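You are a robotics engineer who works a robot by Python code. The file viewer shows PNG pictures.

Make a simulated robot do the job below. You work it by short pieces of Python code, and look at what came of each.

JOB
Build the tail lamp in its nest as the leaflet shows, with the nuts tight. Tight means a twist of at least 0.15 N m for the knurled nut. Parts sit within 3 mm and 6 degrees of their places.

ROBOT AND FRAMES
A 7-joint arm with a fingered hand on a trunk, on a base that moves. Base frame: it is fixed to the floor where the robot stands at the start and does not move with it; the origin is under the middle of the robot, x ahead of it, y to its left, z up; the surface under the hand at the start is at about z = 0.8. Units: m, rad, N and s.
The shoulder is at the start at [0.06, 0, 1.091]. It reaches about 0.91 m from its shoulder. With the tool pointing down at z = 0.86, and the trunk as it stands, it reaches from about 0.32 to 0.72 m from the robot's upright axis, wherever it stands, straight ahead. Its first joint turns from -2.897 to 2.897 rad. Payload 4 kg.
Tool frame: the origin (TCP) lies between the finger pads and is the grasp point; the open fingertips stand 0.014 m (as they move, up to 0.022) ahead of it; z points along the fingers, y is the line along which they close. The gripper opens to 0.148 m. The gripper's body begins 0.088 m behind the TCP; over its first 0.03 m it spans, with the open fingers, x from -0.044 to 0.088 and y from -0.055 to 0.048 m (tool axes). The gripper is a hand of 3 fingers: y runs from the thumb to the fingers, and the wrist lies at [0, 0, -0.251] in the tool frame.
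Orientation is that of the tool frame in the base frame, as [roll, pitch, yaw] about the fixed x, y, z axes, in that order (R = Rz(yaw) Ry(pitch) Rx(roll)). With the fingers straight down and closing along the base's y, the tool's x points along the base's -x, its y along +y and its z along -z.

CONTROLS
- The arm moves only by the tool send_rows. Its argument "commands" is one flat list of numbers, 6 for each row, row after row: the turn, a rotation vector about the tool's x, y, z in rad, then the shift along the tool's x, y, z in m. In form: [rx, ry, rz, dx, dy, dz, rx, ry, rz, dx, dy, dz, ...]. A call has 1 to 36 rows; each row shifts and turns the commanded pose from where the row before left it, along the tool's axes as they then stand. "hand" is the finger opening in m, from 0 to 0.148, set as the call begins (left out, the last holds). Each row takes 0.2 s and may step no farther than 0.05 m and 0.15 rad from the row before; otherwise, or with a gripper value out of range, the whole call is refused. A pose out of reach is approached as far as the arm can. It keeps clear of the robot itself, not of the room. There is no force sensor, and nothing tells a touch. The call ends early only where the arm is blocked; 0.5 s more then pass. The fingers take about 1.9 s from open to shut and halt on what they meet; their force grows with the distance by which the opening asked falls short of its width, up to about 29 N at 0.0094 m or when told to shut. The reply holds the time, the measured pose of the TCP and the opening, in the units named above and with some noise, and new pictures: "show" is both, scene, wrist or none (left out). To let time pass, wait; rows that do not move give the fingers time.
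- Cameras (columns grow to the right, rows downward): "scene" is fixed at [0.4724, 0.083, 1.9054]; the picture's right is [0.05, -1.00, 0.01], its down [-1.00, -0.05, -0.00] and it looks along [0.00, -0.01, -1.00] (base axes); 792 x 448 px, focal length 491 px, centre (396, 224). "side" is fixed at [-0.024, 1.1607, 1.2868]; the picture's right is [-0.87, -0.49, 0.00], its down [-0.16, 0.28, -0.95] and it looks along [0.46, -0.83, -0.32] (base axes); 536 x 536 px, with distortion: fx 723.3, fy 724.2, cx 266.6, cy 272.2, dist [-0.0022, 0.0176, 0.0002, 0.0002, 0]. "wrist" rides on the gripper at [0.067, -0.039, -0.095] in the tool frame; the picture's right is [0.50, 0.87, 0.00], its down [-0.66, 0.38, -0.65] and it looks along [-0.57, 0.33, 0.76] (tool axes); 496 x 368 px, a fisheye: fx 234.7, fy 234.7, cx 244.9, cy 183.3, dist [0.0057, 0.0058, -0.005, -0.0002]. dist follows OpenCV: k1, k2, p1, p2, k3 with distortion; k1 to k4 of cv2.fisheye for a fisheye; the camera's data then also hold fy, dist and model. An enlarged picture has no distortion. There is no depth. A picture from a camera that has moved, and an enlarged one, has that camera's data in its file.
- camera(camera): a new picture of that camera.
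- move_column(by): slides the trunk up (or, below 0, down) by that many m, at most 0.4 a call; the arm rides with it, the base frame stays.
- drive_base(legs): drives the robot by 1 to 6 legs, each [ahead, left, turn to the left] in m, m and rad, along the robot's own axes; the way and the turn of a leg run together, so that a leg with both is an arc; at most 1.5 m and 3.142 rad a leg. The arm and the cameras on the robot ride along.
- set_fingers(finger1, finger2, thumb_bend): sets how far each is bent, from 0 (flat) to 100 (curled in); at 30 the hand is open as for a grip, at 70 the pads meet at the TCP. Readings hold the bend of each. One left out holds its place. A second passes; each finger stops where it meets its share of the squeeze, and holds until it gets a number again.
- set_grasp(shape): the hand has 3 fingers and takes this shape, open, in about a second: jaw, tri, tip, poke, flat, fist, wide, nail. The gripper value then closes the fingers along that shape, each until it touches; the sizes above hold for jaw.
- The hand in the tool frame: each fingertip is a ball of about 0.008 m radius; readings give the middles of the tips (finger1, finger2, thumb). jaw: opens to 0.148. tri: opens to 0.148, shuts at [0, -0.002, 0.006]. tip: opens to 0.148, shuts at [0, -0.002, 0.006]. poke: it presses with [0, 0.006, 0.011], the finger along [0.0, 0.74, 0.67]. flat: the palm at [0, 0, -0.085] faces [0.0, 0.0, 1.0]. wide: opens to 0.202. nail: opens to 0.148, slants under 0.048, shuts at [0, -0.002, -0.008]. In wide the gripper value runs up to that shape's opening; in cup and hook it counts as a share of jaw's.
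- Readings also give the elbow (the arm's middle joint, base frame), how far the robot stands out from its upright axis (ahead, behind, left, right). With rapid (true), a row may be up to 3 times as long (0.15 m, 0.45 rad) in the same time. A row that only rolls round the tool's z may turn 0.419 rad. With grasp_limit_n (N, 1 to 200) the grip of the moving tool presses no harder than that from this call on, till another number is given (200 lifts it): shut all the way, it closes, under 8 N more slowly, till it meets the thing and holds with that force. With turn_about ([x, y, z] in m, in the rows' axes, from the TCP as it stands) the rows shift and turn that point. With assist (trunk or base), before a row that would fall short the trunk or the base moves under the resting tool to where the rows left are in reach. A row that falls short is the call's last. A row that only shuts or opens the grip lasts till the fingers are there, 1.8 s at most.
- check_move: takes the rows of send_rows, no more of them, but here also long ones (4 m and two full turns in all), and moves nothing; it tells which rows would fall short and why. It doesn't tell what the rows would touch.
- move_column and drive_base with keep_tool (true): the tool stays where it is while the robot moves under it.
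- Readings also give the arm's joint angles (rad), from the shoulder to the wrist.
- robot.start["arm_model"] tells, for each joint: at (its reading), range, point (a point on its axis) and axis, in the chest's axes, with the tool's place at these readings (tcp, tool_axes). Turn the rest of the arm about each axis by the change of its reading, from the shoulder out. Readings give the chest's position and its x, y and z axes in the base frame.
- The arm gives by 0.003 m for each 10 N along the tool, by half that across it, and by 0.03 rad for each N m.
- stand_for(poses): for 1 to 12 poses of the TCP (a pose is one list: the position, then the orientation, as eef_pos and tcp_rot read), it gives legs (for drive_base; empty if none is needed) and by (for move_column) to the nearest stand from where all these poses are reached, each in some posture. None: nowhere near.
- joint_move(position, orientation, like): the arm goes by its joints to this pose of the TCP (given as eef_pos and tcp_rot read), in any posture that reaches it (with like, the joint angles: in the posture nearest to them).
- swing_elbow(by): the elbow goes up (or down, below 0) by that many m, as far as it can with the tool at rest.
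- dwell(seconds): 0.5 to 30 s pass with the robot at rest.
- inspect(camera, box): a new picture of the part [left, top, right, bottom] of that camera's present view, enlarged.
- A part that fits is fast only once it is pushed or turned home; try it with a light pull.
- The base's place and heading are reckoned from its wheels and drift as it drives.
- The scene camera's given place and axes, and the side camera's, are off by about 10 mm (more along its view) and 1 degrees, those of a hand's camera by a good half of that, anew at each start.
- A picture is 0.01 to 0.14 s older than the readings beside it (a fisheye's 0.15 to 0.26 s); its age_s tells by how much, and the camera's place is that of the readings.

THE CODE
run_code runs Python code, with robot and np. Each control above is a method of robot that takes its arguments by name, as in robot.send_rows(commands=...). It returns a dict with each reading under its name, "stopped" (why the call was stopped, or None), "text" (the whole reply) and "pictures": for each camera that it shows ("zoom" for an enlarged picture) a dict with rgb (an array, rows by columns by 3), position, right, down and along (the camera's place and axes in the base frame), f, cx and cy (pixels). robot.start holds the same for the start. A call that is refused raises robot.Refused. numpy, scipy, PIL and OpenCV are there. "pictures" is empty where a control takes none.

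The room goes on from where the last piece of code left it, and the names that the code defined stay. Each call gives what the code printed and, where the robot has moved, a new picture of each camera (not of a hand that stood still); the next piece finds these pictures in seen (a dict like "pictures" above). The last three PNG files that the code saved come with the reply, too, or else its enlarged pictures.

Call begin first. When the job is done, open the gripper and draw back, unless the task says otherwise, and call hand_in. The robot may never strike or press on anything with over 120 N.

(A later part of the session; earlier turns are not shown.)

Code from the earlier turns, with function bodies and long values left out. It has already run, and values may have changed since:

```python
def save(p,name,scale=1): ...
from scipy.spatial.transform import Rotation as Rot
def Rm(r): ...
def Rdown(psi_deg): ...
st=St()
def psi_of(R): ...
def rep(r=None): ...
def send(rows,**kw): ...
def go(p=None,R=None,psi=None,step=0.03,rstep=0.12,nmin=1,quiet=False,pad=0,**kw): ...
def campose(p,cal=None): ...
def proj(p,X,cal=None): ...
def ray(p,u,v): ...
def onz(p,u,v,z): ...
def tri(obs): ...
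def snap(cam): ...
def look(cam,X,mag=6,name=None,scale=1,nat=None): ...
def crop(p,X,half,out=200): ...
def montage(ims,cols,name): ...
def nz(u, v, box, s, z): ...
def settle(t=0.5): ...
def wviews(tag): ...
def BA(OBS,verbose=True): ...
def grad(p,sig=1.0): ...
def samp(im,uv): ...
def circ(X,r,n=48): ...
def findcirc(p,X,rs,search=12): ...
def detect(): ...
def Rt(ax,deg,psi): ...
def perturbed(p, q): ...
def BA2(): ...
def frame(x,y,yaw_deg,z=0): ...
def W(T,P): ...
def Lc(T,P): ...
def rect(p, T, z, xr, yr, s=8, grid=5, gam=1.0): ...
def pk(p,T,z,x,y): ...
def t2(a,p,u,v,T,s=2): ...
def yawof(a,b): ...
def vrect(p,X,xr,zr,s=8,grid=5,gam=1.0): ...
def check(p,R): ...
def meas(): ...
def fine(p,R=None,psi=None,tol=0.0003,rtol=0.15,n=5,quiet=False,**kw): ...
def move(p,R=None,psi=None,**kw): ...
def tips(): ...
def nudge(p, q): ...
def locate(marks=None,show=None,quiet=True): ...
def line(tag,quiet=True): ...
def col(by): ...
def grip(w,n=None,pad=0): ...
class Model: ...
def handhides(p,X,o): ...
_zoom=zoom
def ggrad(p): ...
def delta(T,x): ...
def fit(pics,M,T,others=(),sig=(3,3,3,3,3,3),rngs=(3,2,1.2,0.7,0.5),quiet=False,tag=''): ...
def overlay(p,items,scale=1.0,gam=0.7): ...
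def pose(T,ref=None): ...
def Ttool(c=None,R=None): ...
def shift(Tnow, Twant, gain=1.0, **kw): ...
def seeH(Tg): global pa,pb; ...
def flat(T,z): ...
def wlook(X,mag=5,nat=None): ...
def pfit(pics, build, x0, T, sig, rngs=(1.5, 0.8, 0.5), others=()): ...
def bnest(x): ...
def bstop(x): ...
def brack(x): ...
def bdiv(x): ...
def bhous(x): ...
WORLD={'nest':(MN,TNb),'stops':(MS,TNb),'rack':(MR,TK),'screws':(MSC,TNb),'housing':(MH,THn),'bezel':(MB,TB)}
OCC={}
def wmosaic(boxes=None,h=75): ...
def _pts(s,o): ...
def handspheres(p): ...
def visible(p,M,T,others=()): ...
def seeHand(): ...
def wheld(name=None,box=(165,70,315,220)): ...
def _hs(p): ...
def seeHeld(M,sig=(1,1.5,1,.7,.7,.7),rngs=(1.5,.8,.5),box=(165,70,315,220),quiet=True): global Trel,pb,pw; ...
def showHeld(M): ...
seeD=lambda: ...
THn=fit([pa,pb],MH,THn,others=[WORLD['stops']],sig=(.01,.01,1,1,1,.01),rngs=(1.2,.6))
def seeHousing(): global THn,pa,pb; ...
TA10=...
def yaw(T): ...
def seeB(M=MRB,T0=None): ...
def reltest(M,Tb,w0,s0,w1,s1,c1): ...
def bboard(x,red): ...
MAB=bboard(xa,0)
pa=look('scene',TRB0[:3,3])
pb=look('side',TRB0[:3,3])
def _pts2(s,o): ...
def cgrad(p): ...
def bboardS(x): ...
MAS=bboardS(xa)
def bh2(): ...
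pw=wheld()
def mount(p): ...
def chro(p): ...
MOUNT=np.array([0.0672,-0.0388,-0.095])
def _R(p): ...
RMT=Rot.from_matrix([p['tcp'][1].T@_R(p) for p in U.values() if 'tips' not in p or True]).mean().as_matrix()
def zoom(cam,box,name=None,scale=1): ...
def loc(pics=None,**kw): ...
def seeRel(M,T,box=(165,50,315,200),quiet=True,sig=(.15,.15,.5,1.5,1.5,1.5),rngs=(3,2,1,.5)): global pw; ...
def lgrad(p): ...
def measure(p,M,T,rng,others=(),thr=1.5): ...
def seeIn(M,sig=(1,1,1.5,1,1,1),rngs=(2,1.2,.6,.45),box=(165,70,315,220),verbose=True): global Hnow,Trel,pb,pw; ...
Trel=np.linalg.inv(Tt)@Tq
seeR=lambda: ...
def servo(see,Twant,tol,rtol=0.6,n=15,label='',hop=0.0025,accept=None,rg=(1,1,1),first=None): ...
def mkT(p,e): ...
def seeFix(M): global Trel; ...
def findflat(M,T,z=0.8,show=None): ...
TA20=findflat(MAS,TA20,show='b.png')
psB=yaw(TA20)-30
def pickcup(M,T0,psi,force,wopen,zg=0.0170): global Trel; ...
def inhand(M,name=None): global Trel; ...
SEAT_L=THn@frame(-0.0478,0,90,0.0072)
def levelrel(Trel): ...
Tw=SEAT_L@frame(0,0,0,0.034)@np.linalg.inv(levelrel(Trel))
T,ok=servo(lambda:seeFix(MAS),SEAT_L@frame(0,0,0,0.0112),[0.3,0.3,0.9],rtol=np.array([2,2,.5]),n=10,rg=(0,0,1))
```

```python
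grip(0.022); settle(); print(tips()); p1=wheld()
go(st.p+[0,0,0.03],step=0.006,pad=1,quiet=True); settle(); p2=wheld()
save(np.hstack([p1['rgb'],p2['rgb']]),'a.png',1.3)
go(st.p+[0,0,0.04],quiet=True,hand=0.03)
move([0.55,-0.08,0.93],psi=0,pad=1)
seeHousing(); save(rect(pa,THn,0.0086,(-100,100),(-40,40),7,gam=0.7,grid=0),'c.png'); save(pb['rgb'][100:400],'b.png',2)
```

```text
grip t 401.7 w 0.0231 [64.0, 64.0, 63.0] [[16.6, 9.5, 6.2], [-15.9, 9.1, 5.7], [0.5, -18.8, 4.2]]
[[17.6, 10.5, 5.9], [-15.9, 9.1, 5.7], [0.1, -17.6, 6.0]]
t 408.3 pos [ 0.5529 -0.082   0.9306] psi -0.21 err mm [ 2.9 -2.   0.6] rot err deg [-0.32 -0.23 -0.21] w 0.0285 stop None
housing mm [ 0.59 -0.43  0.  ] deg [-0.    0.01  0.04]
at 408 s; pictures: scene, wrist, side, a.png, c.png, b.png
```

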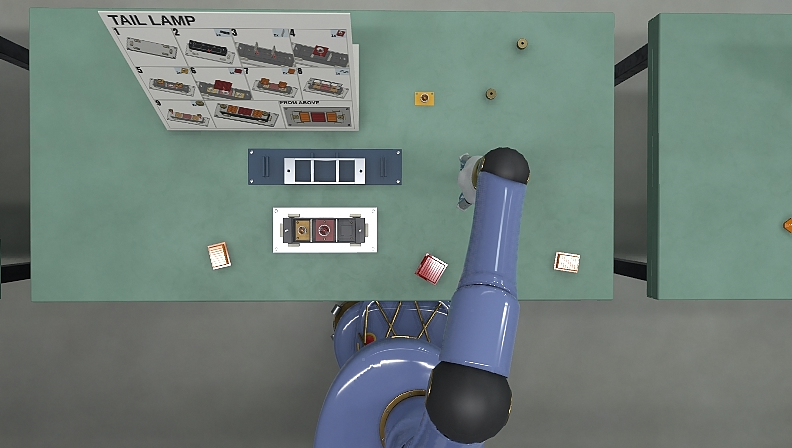

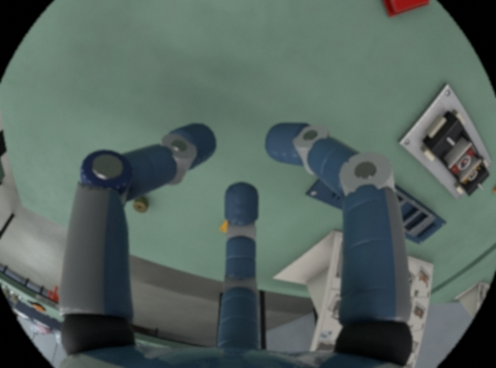

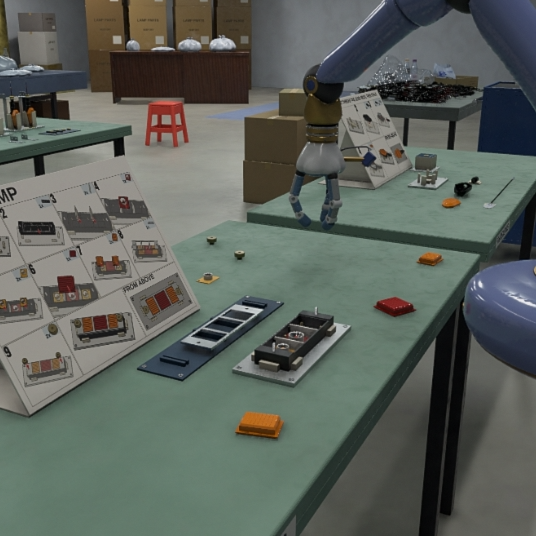

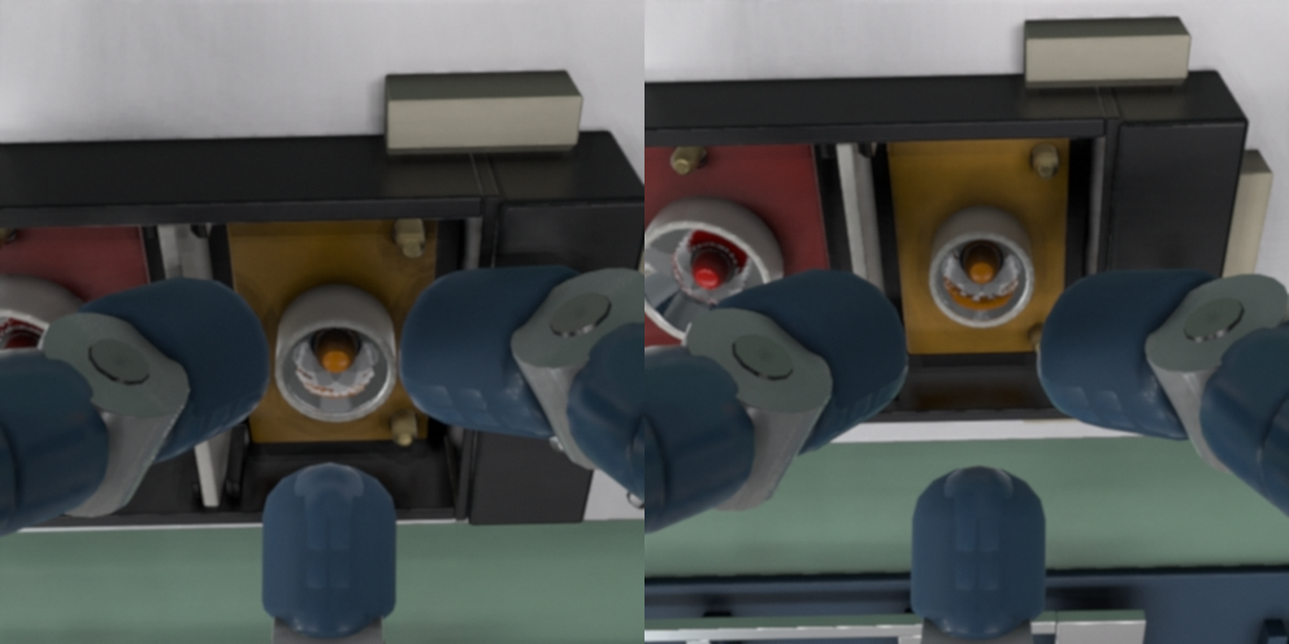

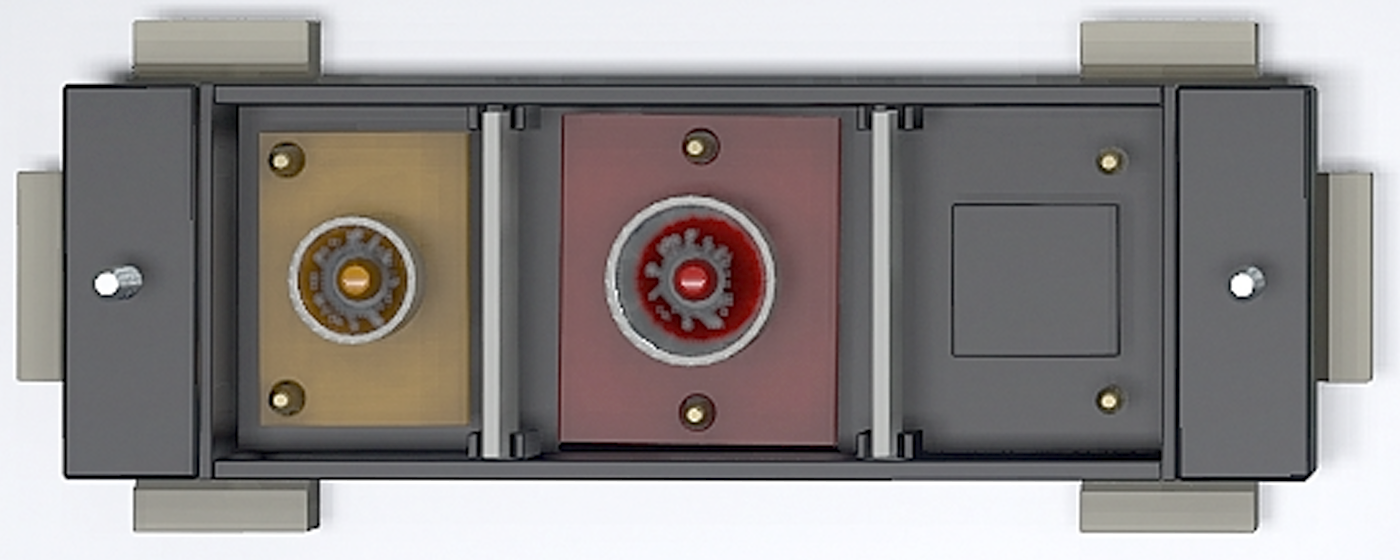

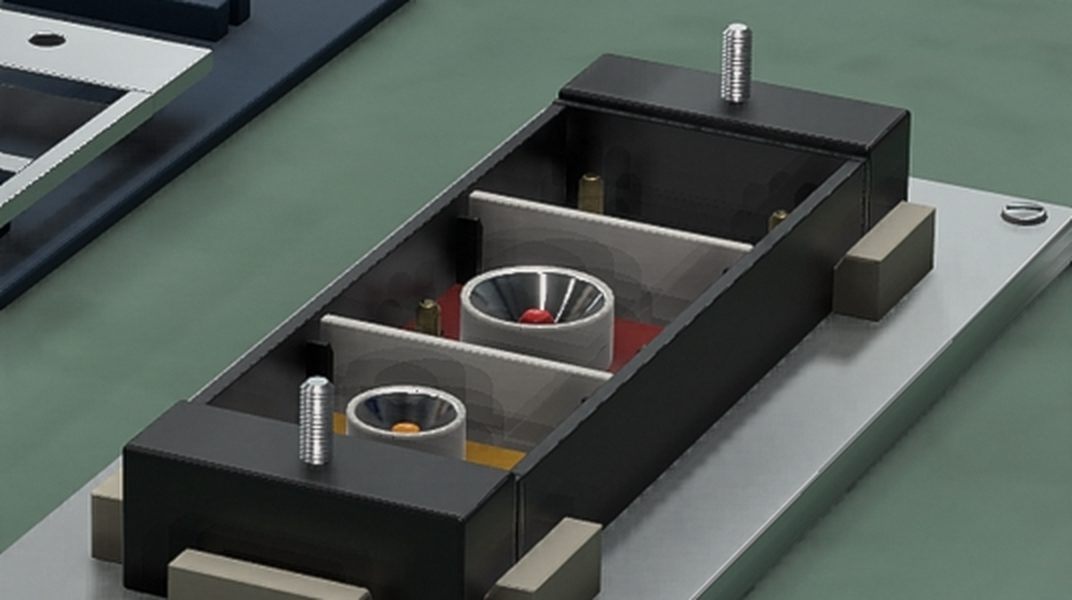

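```python
Tal=fit([pa,pb],MAS,THn@frame(-.0478,0,90,.0072),others=[WORLD['housing']]+list(OCC.values()),sig=(1,1,1,1,1,1),rngs=(1.5,.8,.5)); print('amber left',pose(Tal,THn)); OCC['amberL']=(MAB,Tal)
OFF=np.eye(4)
def meas():
    return W(OFF,st.r['eef_pos']),OFF[:3,:3]@Rm(st.r)
def rep(r=None):
    p,R=meas(); r=st.r
    print('t',r['t'],'pos',p,'psi %.2f'%psi_of(R),'err mm',((p-st.p)*1000).round(1),'rot err',np.degrees(Rot.from_matrix(R@st.R.T).as_rotvec()).round(2),'w',r['gripper_width'],r['stopped'] or '')
def _fixcam(p):
    if p['cam']=='wrist':
        p['_R']=OFF[:3,:3]@_R(p); p['position']=W(OFF,p['position'])
    return p
_snap=snap
def snap(cam): return _fixcam(_snap(cam))
def zoom(cam,box,name=None,scale=1):
    p=_fixcam(_zoom(cam,box,name,scale)); p['tips']=np.array(st.r['fingertips']); p['tcp']=meas()
    if cam=='wrist':
        R=_R(p)@RMT.T; p['tcp']=(np.array(p['position'])-R@MOUNT,R); st.camT=Ttool(*p['tcp'])
    return p
def resync():
    st.p,st.R=meas(); st.Rd=st.R.copy()
def drive(legs):
    r=robot.drive_base(legs=legs); st.r=r; print(r['stopped'],r['robot x, y, heading'],r['chest position'],r['eef_pos']); settle(); resync(); return r
def reoff(n=1):
    global OFF
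    settle(); pics=wmosaic(); C=st.camT; T=loc(pics,rngs=(6,4,2.5,1.2,.6),quiet=False); D=T@np.linalg.inv(C); print('hand offset',((T[:3,3]-C[:3,3])*1000).round(2)); return D
move([0.46,0.13,0.92],psi=-10,quiet=True)
drive([[0.05,0,0]]); print(st.r['text'])
D=reoff()
p=zoom('side',[400,220,536,380],'a.png',1.5)
```

```text
fit n 293 med 0.06 d deg [-0.91 -0.04  0.14] mm [ 0.16  0.24 -0.5 ] sd [0.35 0.27 0.11] [0.03 0.03 0.11]
amber left mm [-48.04   0.16   6.7 ] deg [-0.91 -0.04 90.14]
None [0.0482, 0.0035, 0.003] [0.0494, -0.0001, 1.0908] [0.5108, 0.1283, 0.9198]
t: 412.0
eef_pos: [0.5104, 0.1283, 0.9199]
tcp_rot: [-3.136, 0.005, 2.963]
gripper_width: 0.0285
shape: jaw
bend: [62.0, 62.0, 62.0]
fingertips: [[0.0204, 0.0109, 0.006], [-0.0194, 0.0117, 0.0059], [0.0003, -0.0229, 0.0058]]
joint angles: [-0.454, 0.436, -0.169, 1.962, 0.094, 0.749, -1.161]
elbow: [0.2668, 0.0732, 1.3795]
trunk travel left (down, up): [-0.526, 0.064]
robot x, y, heading: [0.0481, 0.0035, 0.003]
stands out: [0.524, 0.319, 0.325, 0.261]
chest position: [0.0489, -0.0001, 1.0908]
chest axes: [[1.0, -0.0004, 0.0], [0.0004, 1.0, -0.0001], [0.0, 0.0001, 1.0]]
loc n 1462 med 0.15 [-0.09  0.1  -0.01] [0.55 0.37 0.49]
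hand offset [0.55 0.37 0.49]
at 413 s; pictures: scene, wrist, side, a.png
```

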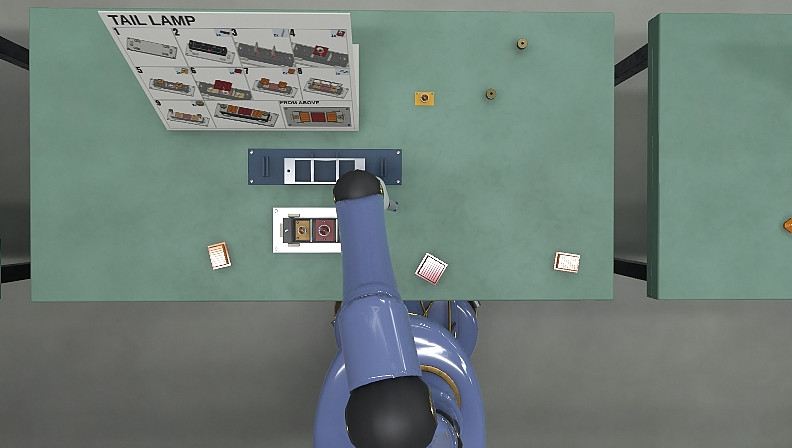

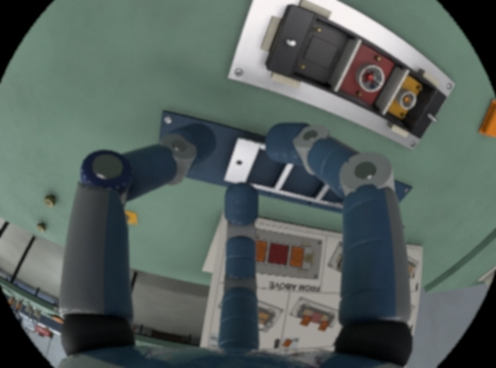

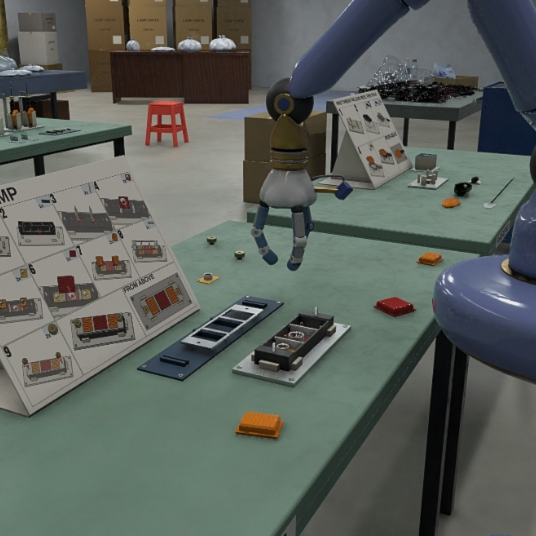

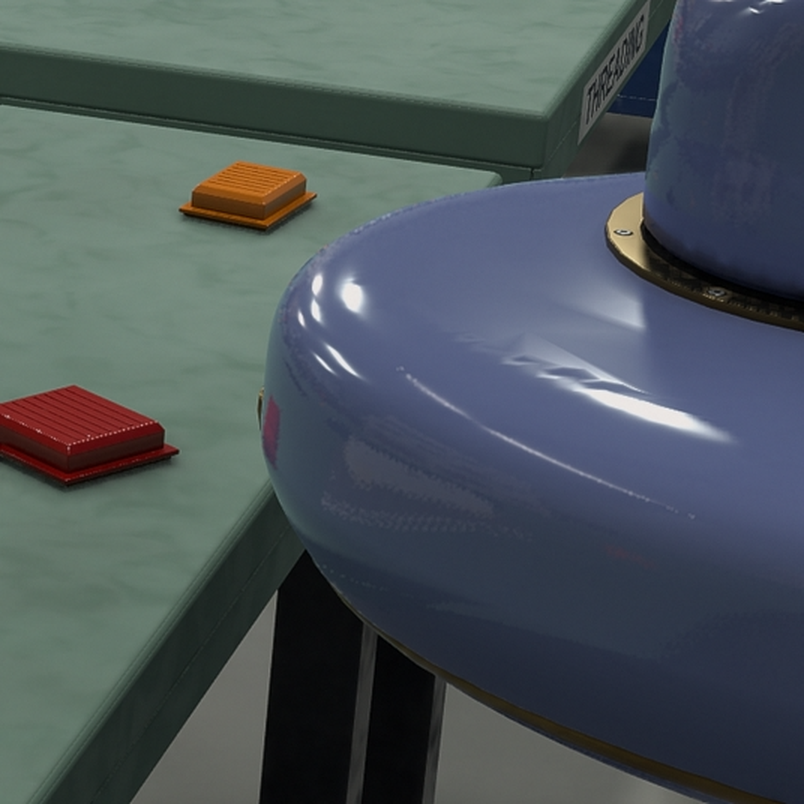

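```python
TA10=findflat(MAS,TA10)
psB=yaw(TA10)+150; print(psB)
move([0.62,0.0,0.90],psi=30,quiet=True)
print(check(W(TA10,[0,0,0.06]),Rdown(psB))); print(check(W(TA10,[0,0,0.017]),Rdown(psB)))
move(W(TA10,[0,0,0.07]),psi=psB,hand=0.03,step=0.02); move(W(TA10,[0,0,0.04]),step=0.01,pad=2); settle()
T=seeRel(MAS,TA10,quiet=False); print(pose(T,TA10)); save(overlay(pw,[(MAS,st.Ta)],1.4),'a.png'); print(st.r['joint angles'],st.r['chest position'])
```

```text
fit n 462 med 0.10 d deg [-0.   -0.    0.09] mm [-0.01  0.03  0.  ] sd [0.01 0.01 0.12] [0.03 0.03 0.01]
mm [749.01  14.52 800.  ] deg [ -0.    -0.   -87.08]
62.916909751301105
every row is in reach
fingertips at the last pose, as now bent (base frame): [[0.73, 0.001, 0.853], [0.748, 0.037, 0.853], [0.77, 0.003, 0.853]]
every row is in reach
fingertips at the last pose, as now bent (base frame): [[0.73, 0.001, 0.81], [0.748, 0.037, 0.81], [0.77, 0.003, 0.81]]
t 416.1 pos [0.7469 0.0158 0.8681] psi 62.94 err mm [-2.1  1.3 -1.9] rot err [0.02 0.03 0.03] w 0.0285 
t 417.1 pos [0.7488 0.014  0.8379] psi 63.00 err mm [-0.2 -0.5 -2.1] rot err [0.07 0.   0.09] w 0.0285 
 fit n 230 med 0.08 d deg [-0.03 -0.11 -0.24] mm [ 0.04  0.51 -0.8 ] sd [0.14 0.13 0.12] [0.12 0.03 0.21]
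mm [ 2.09  0.38 38.11] deg [179.88   0.07 -29.94]
[0.031, 1.197, 0.14, 0.777, -0.141, 1.175, -2.594] [0.0486, 0.0013, 1.0907]
at 418 s; pictures: scene, wrist, side, a.png
```

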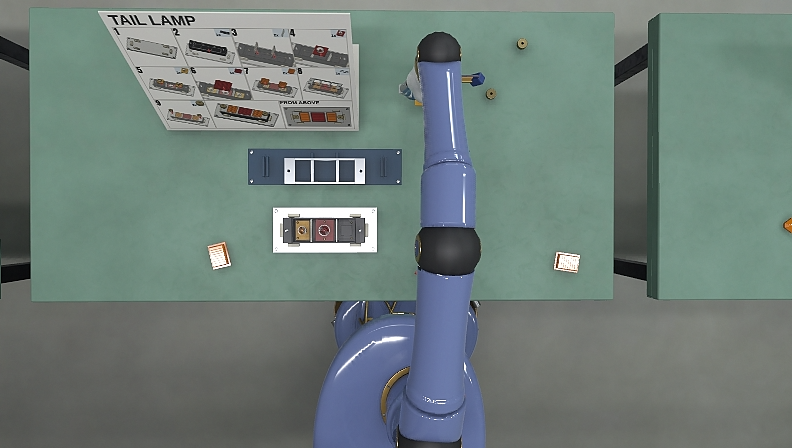

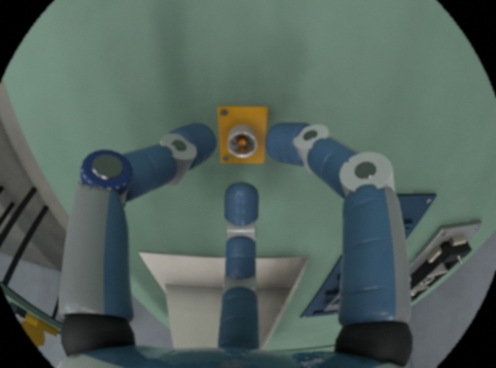

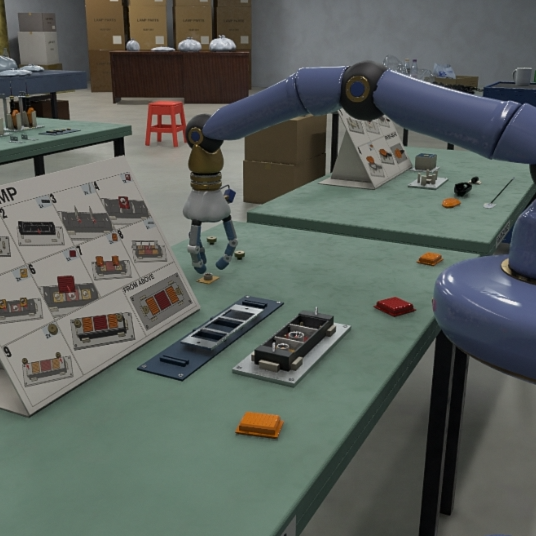

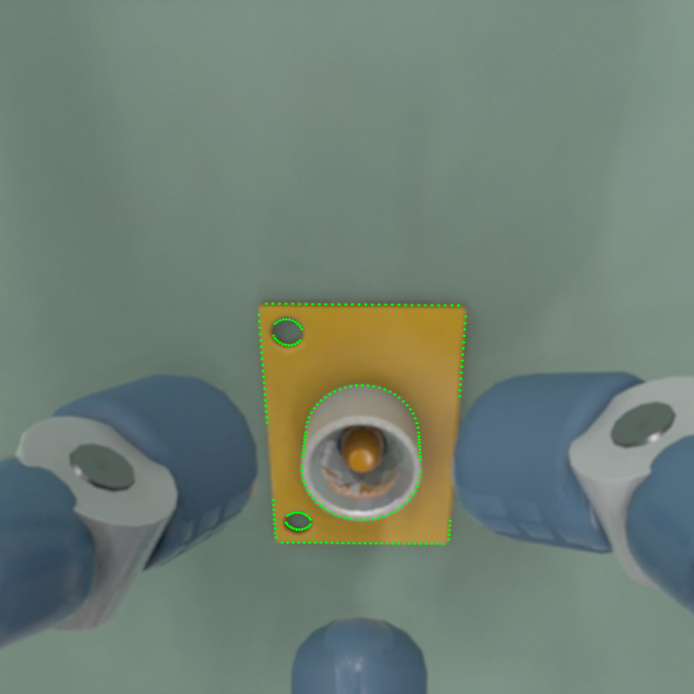

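```python
st.p=st.p+[0,-0.001,-0.0019]
pickcup(MAS,TA10,psB,2,0.03)
go(st.p+[0,0,0.008],step=0.002,pad=2); inhand(MAS)
go(st.p+[-0.005,0,0.04],step=0.01); Trel0=inhand(MAS,'c.png')
SEAT_RR=THn@frame(0.0478,0,-90,0.0072)
Tw=SEAT_RR@frame(0,0,0,0.034)@np.linalg.inv(levelrel(Trel)); print(psi_of(Tw[:3,:3]))
move([0.62,0.04,0.90],psi=30,step=0.02,quiet=True); move([Tw[0,3],Tw[1,3],0.90],R=Tw[:3,:3],step=0.02,quiet=True)
move(Tw[:3,3],step=0.008,pad=2)
T=seeIn(MAS); print(pose(T,SEAT_RR))
shift(T,SEAT_RR@frame(0,0,0,0.021),pad=2); T=seeIn(MAS); print(pose(T,SEAT_RR))
showHeld(MAS)
```

```text
read z 0.8177
 0 e mm [ 0.   -1.71 -0.21] deg [ 0.07  0.02 -0.15] 
   read z 0.8171
 1 e mm [-0.37 -0.43 -0.11] deg [-0.02 -0.03 -0.14] OK
grip t 422.1 w 0.0127 [66.0, 66.0, 67.0] [[12.6, 7.9, 6.7], [-12.8, 6.5, 5.9], [0.0, -14.5, 5.9]]
0.0124 [66.0, 66.0, 67.0] [[12.6, 7.9, 6.7], [-12.9, 7.5, 4.7], [0.0, -14.5, 5.9]]
t 424.4 pos [0.7488 0.0159 0.8252] psi 63.00 err mm [1.3 0.6 0.3] rot err [ 0.04 -0.06  0.09] w 0.012 
 fit n 104 med 0.05 d deg [ 0.03  0.44 -0.81] mm [-1.21 -0.21 -0.22] sd [0.5  0.36 0.21] [0.22 0.07 0.35]
in hand mm [-0.57  1.21 17.33] deg [-179.98   -0.4   -29.05] [[12.6, 7.9, 6.7], [-12.9, 7.5, 4.7], [0.0, -14.5, 5.9]]
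t 426.4 pos [0.7408 0.0162 0.8664] psi 63.00 err mm [-1.7  0.9  1.5] rot err [ 0.14 -0.11  0.09] w 0.012 
 fit n 101 med 0.06 d deg [-0.43  0.07  0.14] mm [-0.26  0.03 -0.5 ] sd [0.51 0.4  0.21] [0.25 0.07 0.39]
in hand mm [-0.82  1.31 17.83] deg [179.6   -0.48 -29.2 ] [[12.6, 7.9, 6.7], [-12.9, 7.5, 4.7], [0.1, -15.0, 6.3]]
-26.33434343326925
t 433.1 pos [0.4464 0.1724 0.8674] psi -26.39 err mm [-0.2  0.9  0.4] rot err [ 0.02 -0.15 -0.06] w 0.0131 
      housing [-0.03  0.08] rel mm [-0.65  1.46 16.74] deg [179.88  -1.29 -28.04] tips [[14.1, 7.8, 6.1], [-13.1, 8.2, 5.5], [0.1, -15.0, 6.3]]
mm [ 0.1  -0.03 35.36] deg [-0.4   1.35 -1.12]
      housing [-0.1   0.06] rel mm [-0.89  1.52 16.77] deg [178.9   -2.19 -28.26] tips [[14.1, 7.8, 6.1], [-13.1, 8.2, 5.5], [0.1, -15.0, 6.3]]
mm [-0.76  0.53 20.73] deg [-0.83  0.99  0.14]
at 435 s; pictures: scene, wrist, side, c.png, a.png, b.png
```

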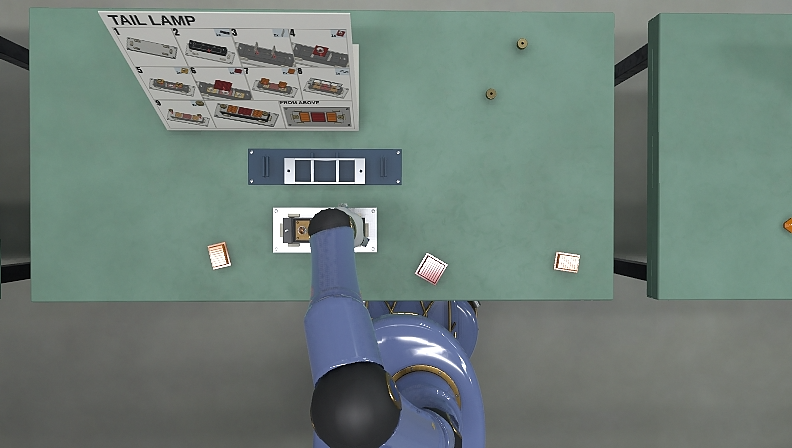

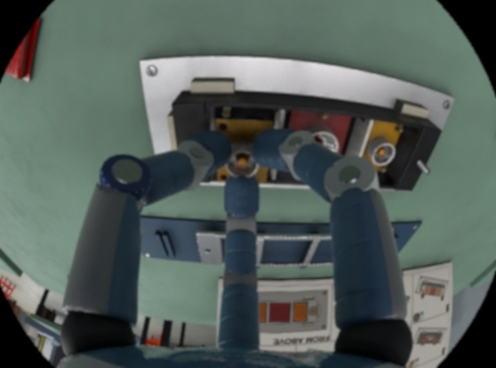

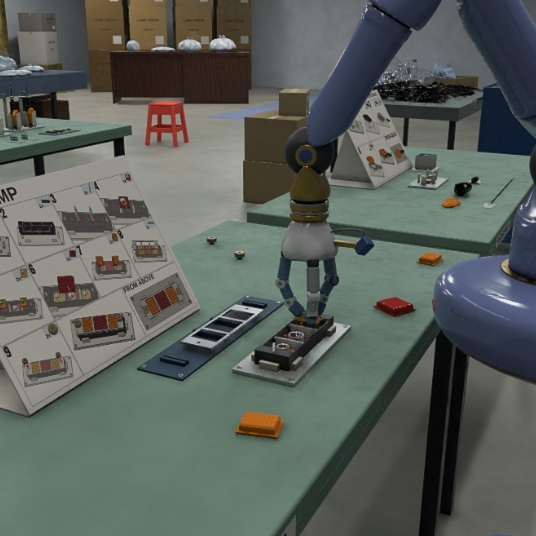

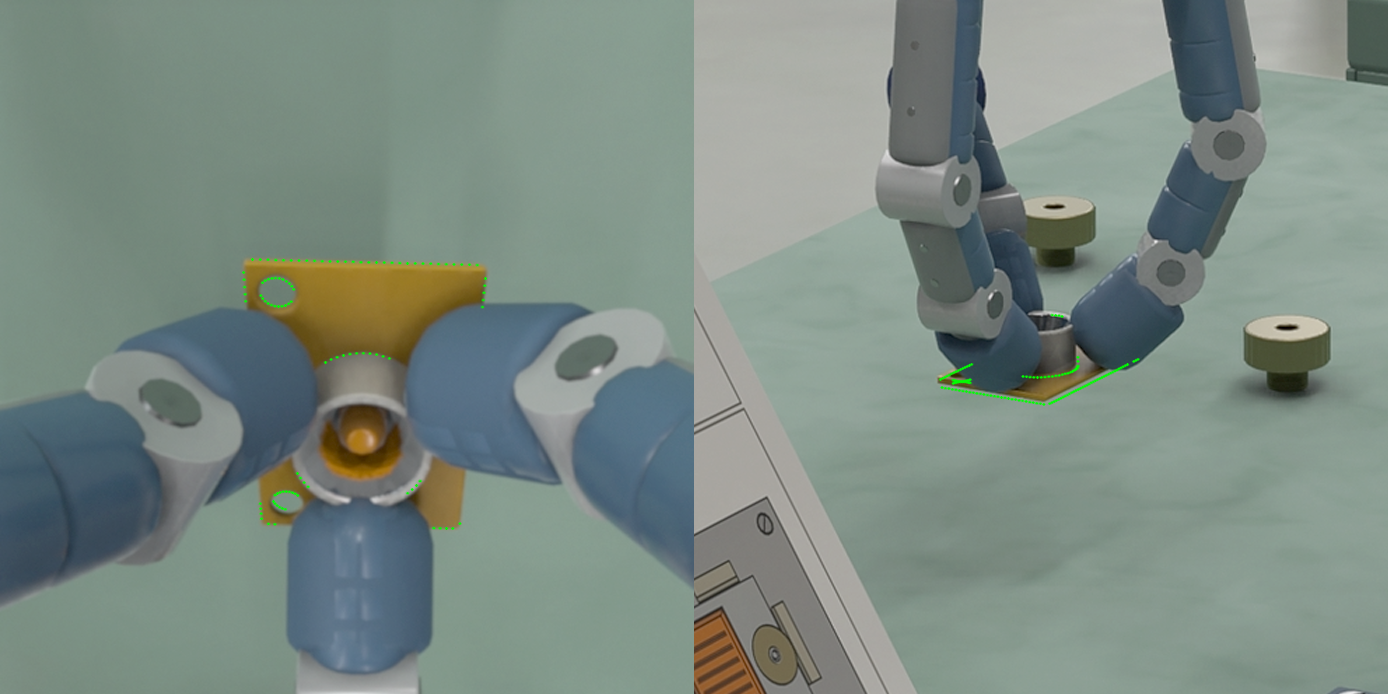

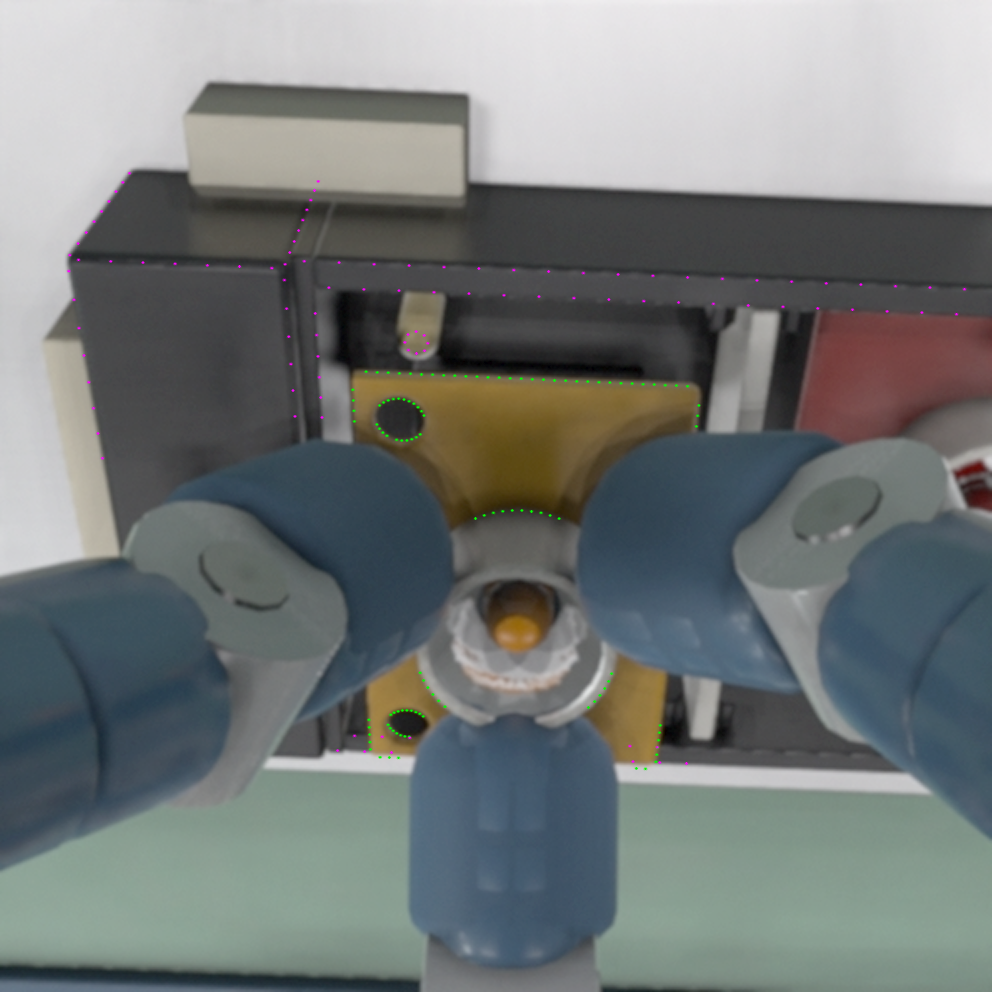

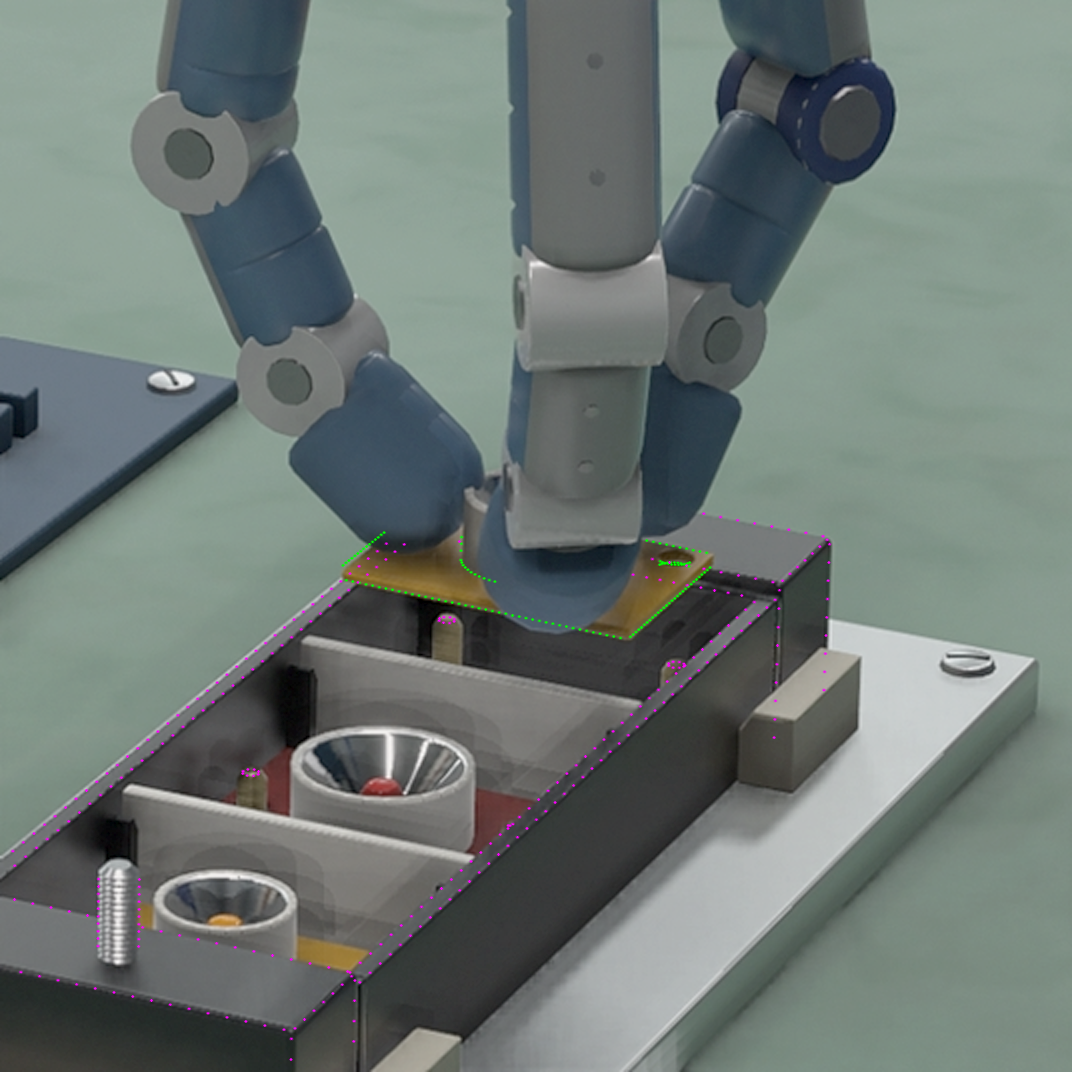

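```python
Trel0=mkT([-0.75,1.48,16.77],[179.6,-1.3,-28.2])
T=seeFix(MAS); print(pose(T,SEAT_RR))
shift(T,SEAT_RR@frame(0,0,0,0.0125),pad=2,step=0.003)
T,ok=servo(lambda:seeFix(MAS),SEAT_RR@frame(0,0,0,0.0112),[0.3,0.3,0.9],rtol=np.array([2,2,.5]),n=10,rg=(0,0,1))
showHeld(MAS)
```

```text
housing [-0.16  0.07] rel mm [-0.69  1.38 16.66] deg [179.55  -1.41 -28.18] tips [[14.1, 7.8, 6.1], [-13.1, 8.2, 5.5], [0.1, -15.0, 6.3]]
mm [-0.49  0.51 20.86] deg [-0.16  0.2   0.05]
      housing [-0.19  0.08] rel mm [-0.81  1.46 16.67] deg [179.63  -1.3  -28.29] tips [[14.1, 7.8, 6.1], [-13.1, 8.2, 5.5], [0.1, -15.0, 6.3]]
 0 e mm [-0.57 -0.8   1.54] deg [-0.04 -0.39  0.15] 
      housing [-0.2   0.09] rel mm [-0.71  1.39 16.68] deg [179.61  -1.49 -28.18] tips [[14.1, 7.8, 6.1], [-13.1, 8.2, 5.5], [0.1, -15.0, 6.3]]
 1 e mm [ 0.47 -0.07 -0.08] deg [-0.05 -0.2   0.04] 
      housing [-0.18  0.14] rel mm [-0.78  1.57 16.93] deg [179.56  -1.2  -27.82] tips [[13.3, 7.7, 6.9], [-14.0, 7.7, 6.0], [0.1, -15.0, 6.3]]
 2 e mm [0.16 0.49 0.34] deg [-0.07 -0.5  -0.33] 
      housing [-0.19  0.16] rel mm [-0.77  1.18 17.07] deg [179.66  -1.17 -28.69] tips [[13.6, 7.5, 6.6], [-12.8, 8.8, 6.9], [0.1, -15.0, 6.3]]
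 3 e mm [0.19 0.57 0.2 ] deg [ 0.03 -0.55  0.53] 
      housing [-0.19  0.15] rel mm [-0.79  1.43 16.96] deg [179.56  -1.18 -27.88] tips [[12.8, 7.8, 6.7], [-14.3, 8.6, 6.8], [0.1, -15.0, 6.3]]
 4 e mm [-0.1   1.06  0.3 ] deg [-0.04 -0.54 -0.3 ] 
      housing [-0.21  0.12] rel mm [-0.9   0.96 17.17] deg [179.67  -1.34 -28.75] tips [[13.3, 6.7, 7.1], [-13.1, 9.3, 6.1], [0.0, -14.4, 5.7]]
 5 e mm [0.82 0.69 0.03] deg [ 0.04 -0.38  0.58] 
      housing [-0.21  0.11] rel mm [-0.61  0.88 16.88] deg [179.62  -1.27 -28.18] tips [[12.9, 8.3, 7.4], [-13.0, 8.4, 6.9], [0.0, -14.4, 5.7]]
 6 e mm [0.94 0.35 0.2 ] deg [ 0.01 -0.42  0.03] 
      housing [-0.21  0.1 ] rel mm [-0.69  0.81 17.08] deg [179.6   -1.21 -28.1 ] tips [[14.0, 7.9, 7.1], [-13.0, 8.0, 6.1], [0.0, -14.4, 5.7]]
 7 e mm [ 0.87  0.22 -0.36] deg [-0.03 -0.47 -0.06] 
      housing [-0.2   0.11] rel mm [-0.62  0.77 17.18] deg [179.63  -1.36 -28.22] tips [[14.0, 7.9, 7.1], [-13.0, 8.0, 6.1], [0.0, -14.4, 5.7]]
 8 e mm [0.62 0.48 0.03] deg [-0.01 -0.33  0.07] 
      housing [-0.2   0.09] rel mm [-0.71  0.97 17.09] deg [179.56  -1.28 -28.05] tips [[12.7, 7.9, 6.3], [-13.0, 8.2, 7.1], [0.0, -14.4, 5.7]]
 9 e mm [ 0.28 -0.13  0.2 ] deg [-0.07 -0.41 -0.11] OK
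at 453 s; pictures: scene, wrist, side, a.png, b.png
```

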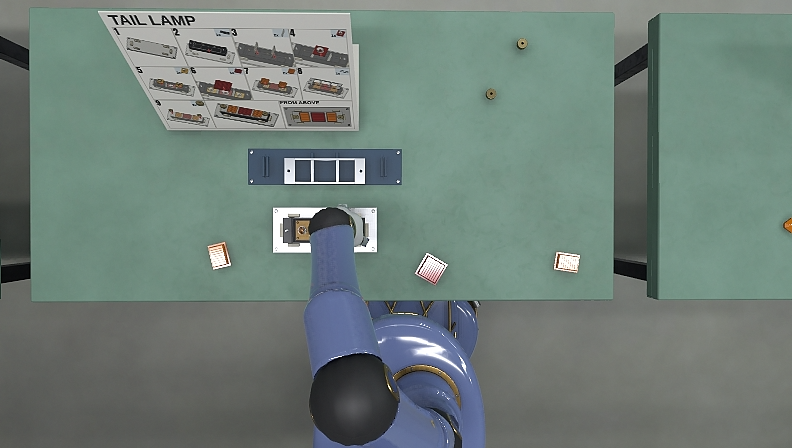

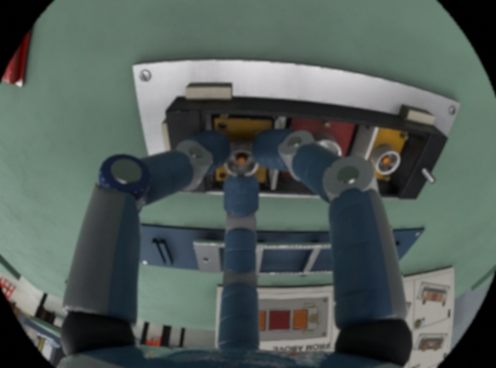

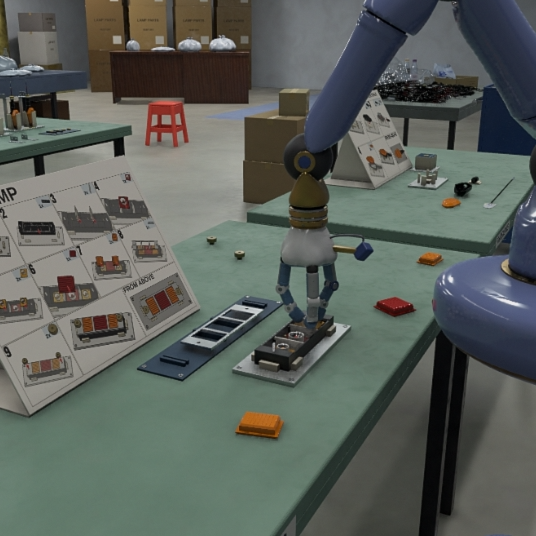

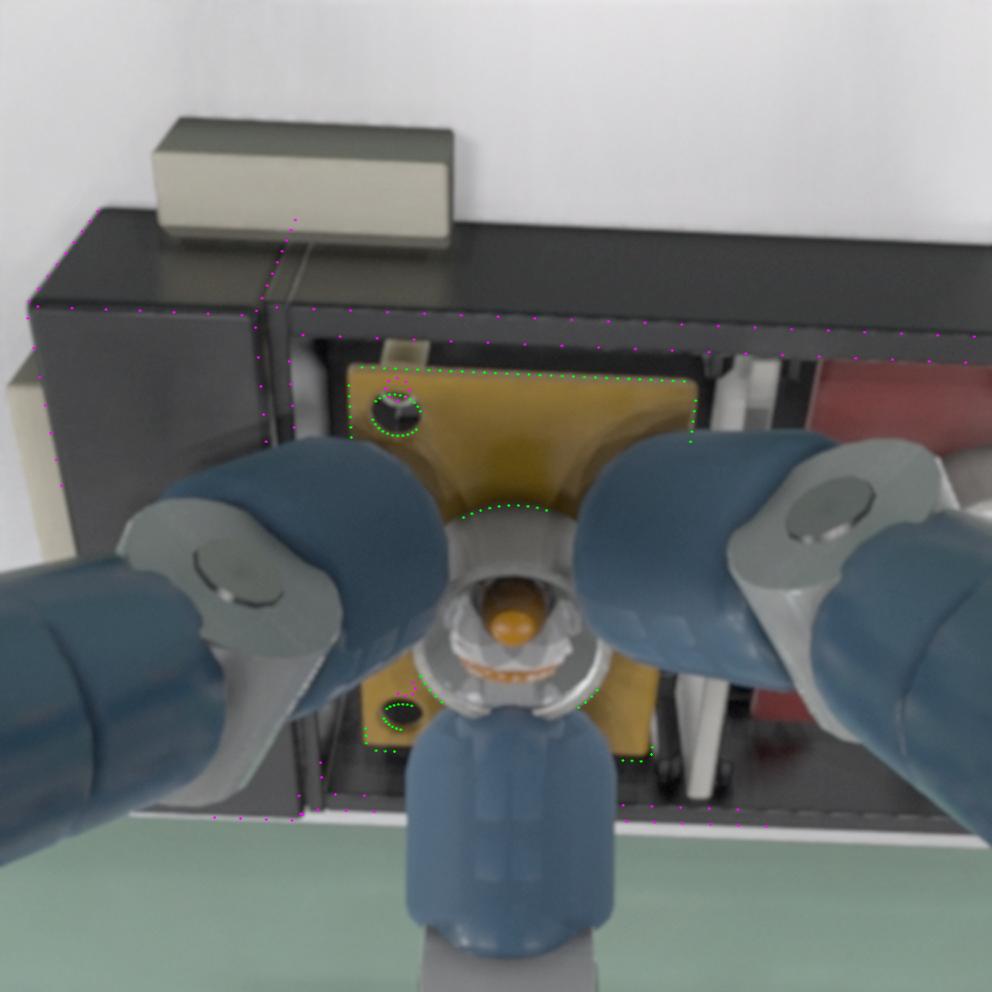

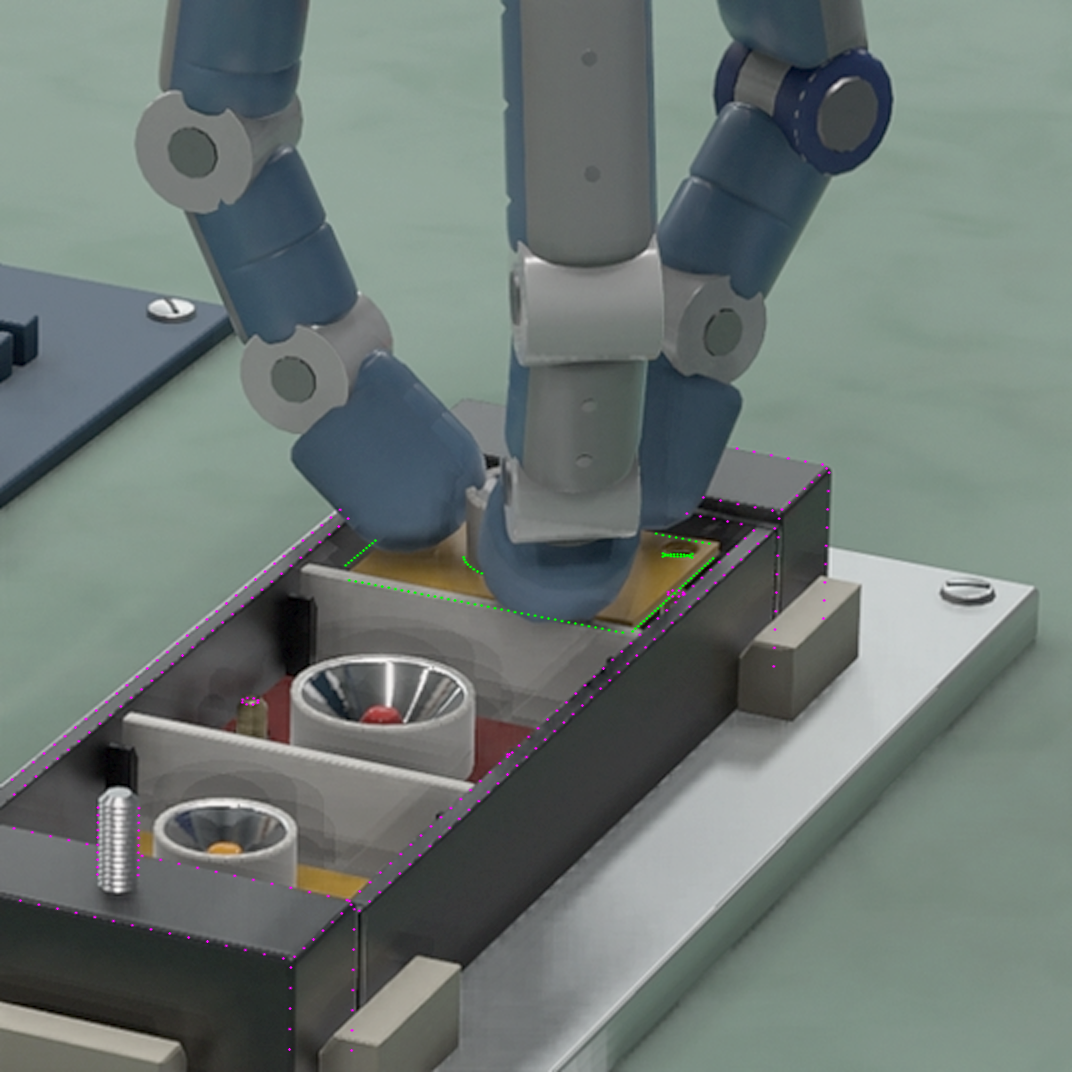

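```python
go(st.p+[0,0,0.004],step=0.002,pad=2,quiet=True)
for i in range(2):
    T=seeIn(MAS,sig=(2,2,2,1,1,1),rngs=(1.5,1.2,.8,.6,.45)); print(pose(T,SEAT_RR))
showHeld(MAS)
```

```text
housing [-0.21  0.09] rel mm [-0.64  0.73 17.14] deg [179.26  -0.16 -27.45] tips [[12.7, 7.9, 6.3], [-13.0, 8.2, 7.1], [0.0, -14.4, 5.7]]
mm [ 0.35 -0.15 14.94] deg [-0.38 -1.53 -0.72]
      housing [-0.22  0.09] rel mm [-0.66  0.74 17.17] deg [179.11  -0.17 -27.46] tips [[12.7, 7.9, 6.3], [-13.0, 8.2, 7.1], [0.0, -14.4, 5.7]]
mm [ 0.33 -0.13 14.92] deg [-0.52 -1.53 -0.7 ]
at 455 s; pictures: scene, wrist, side, a.png, b.png
```

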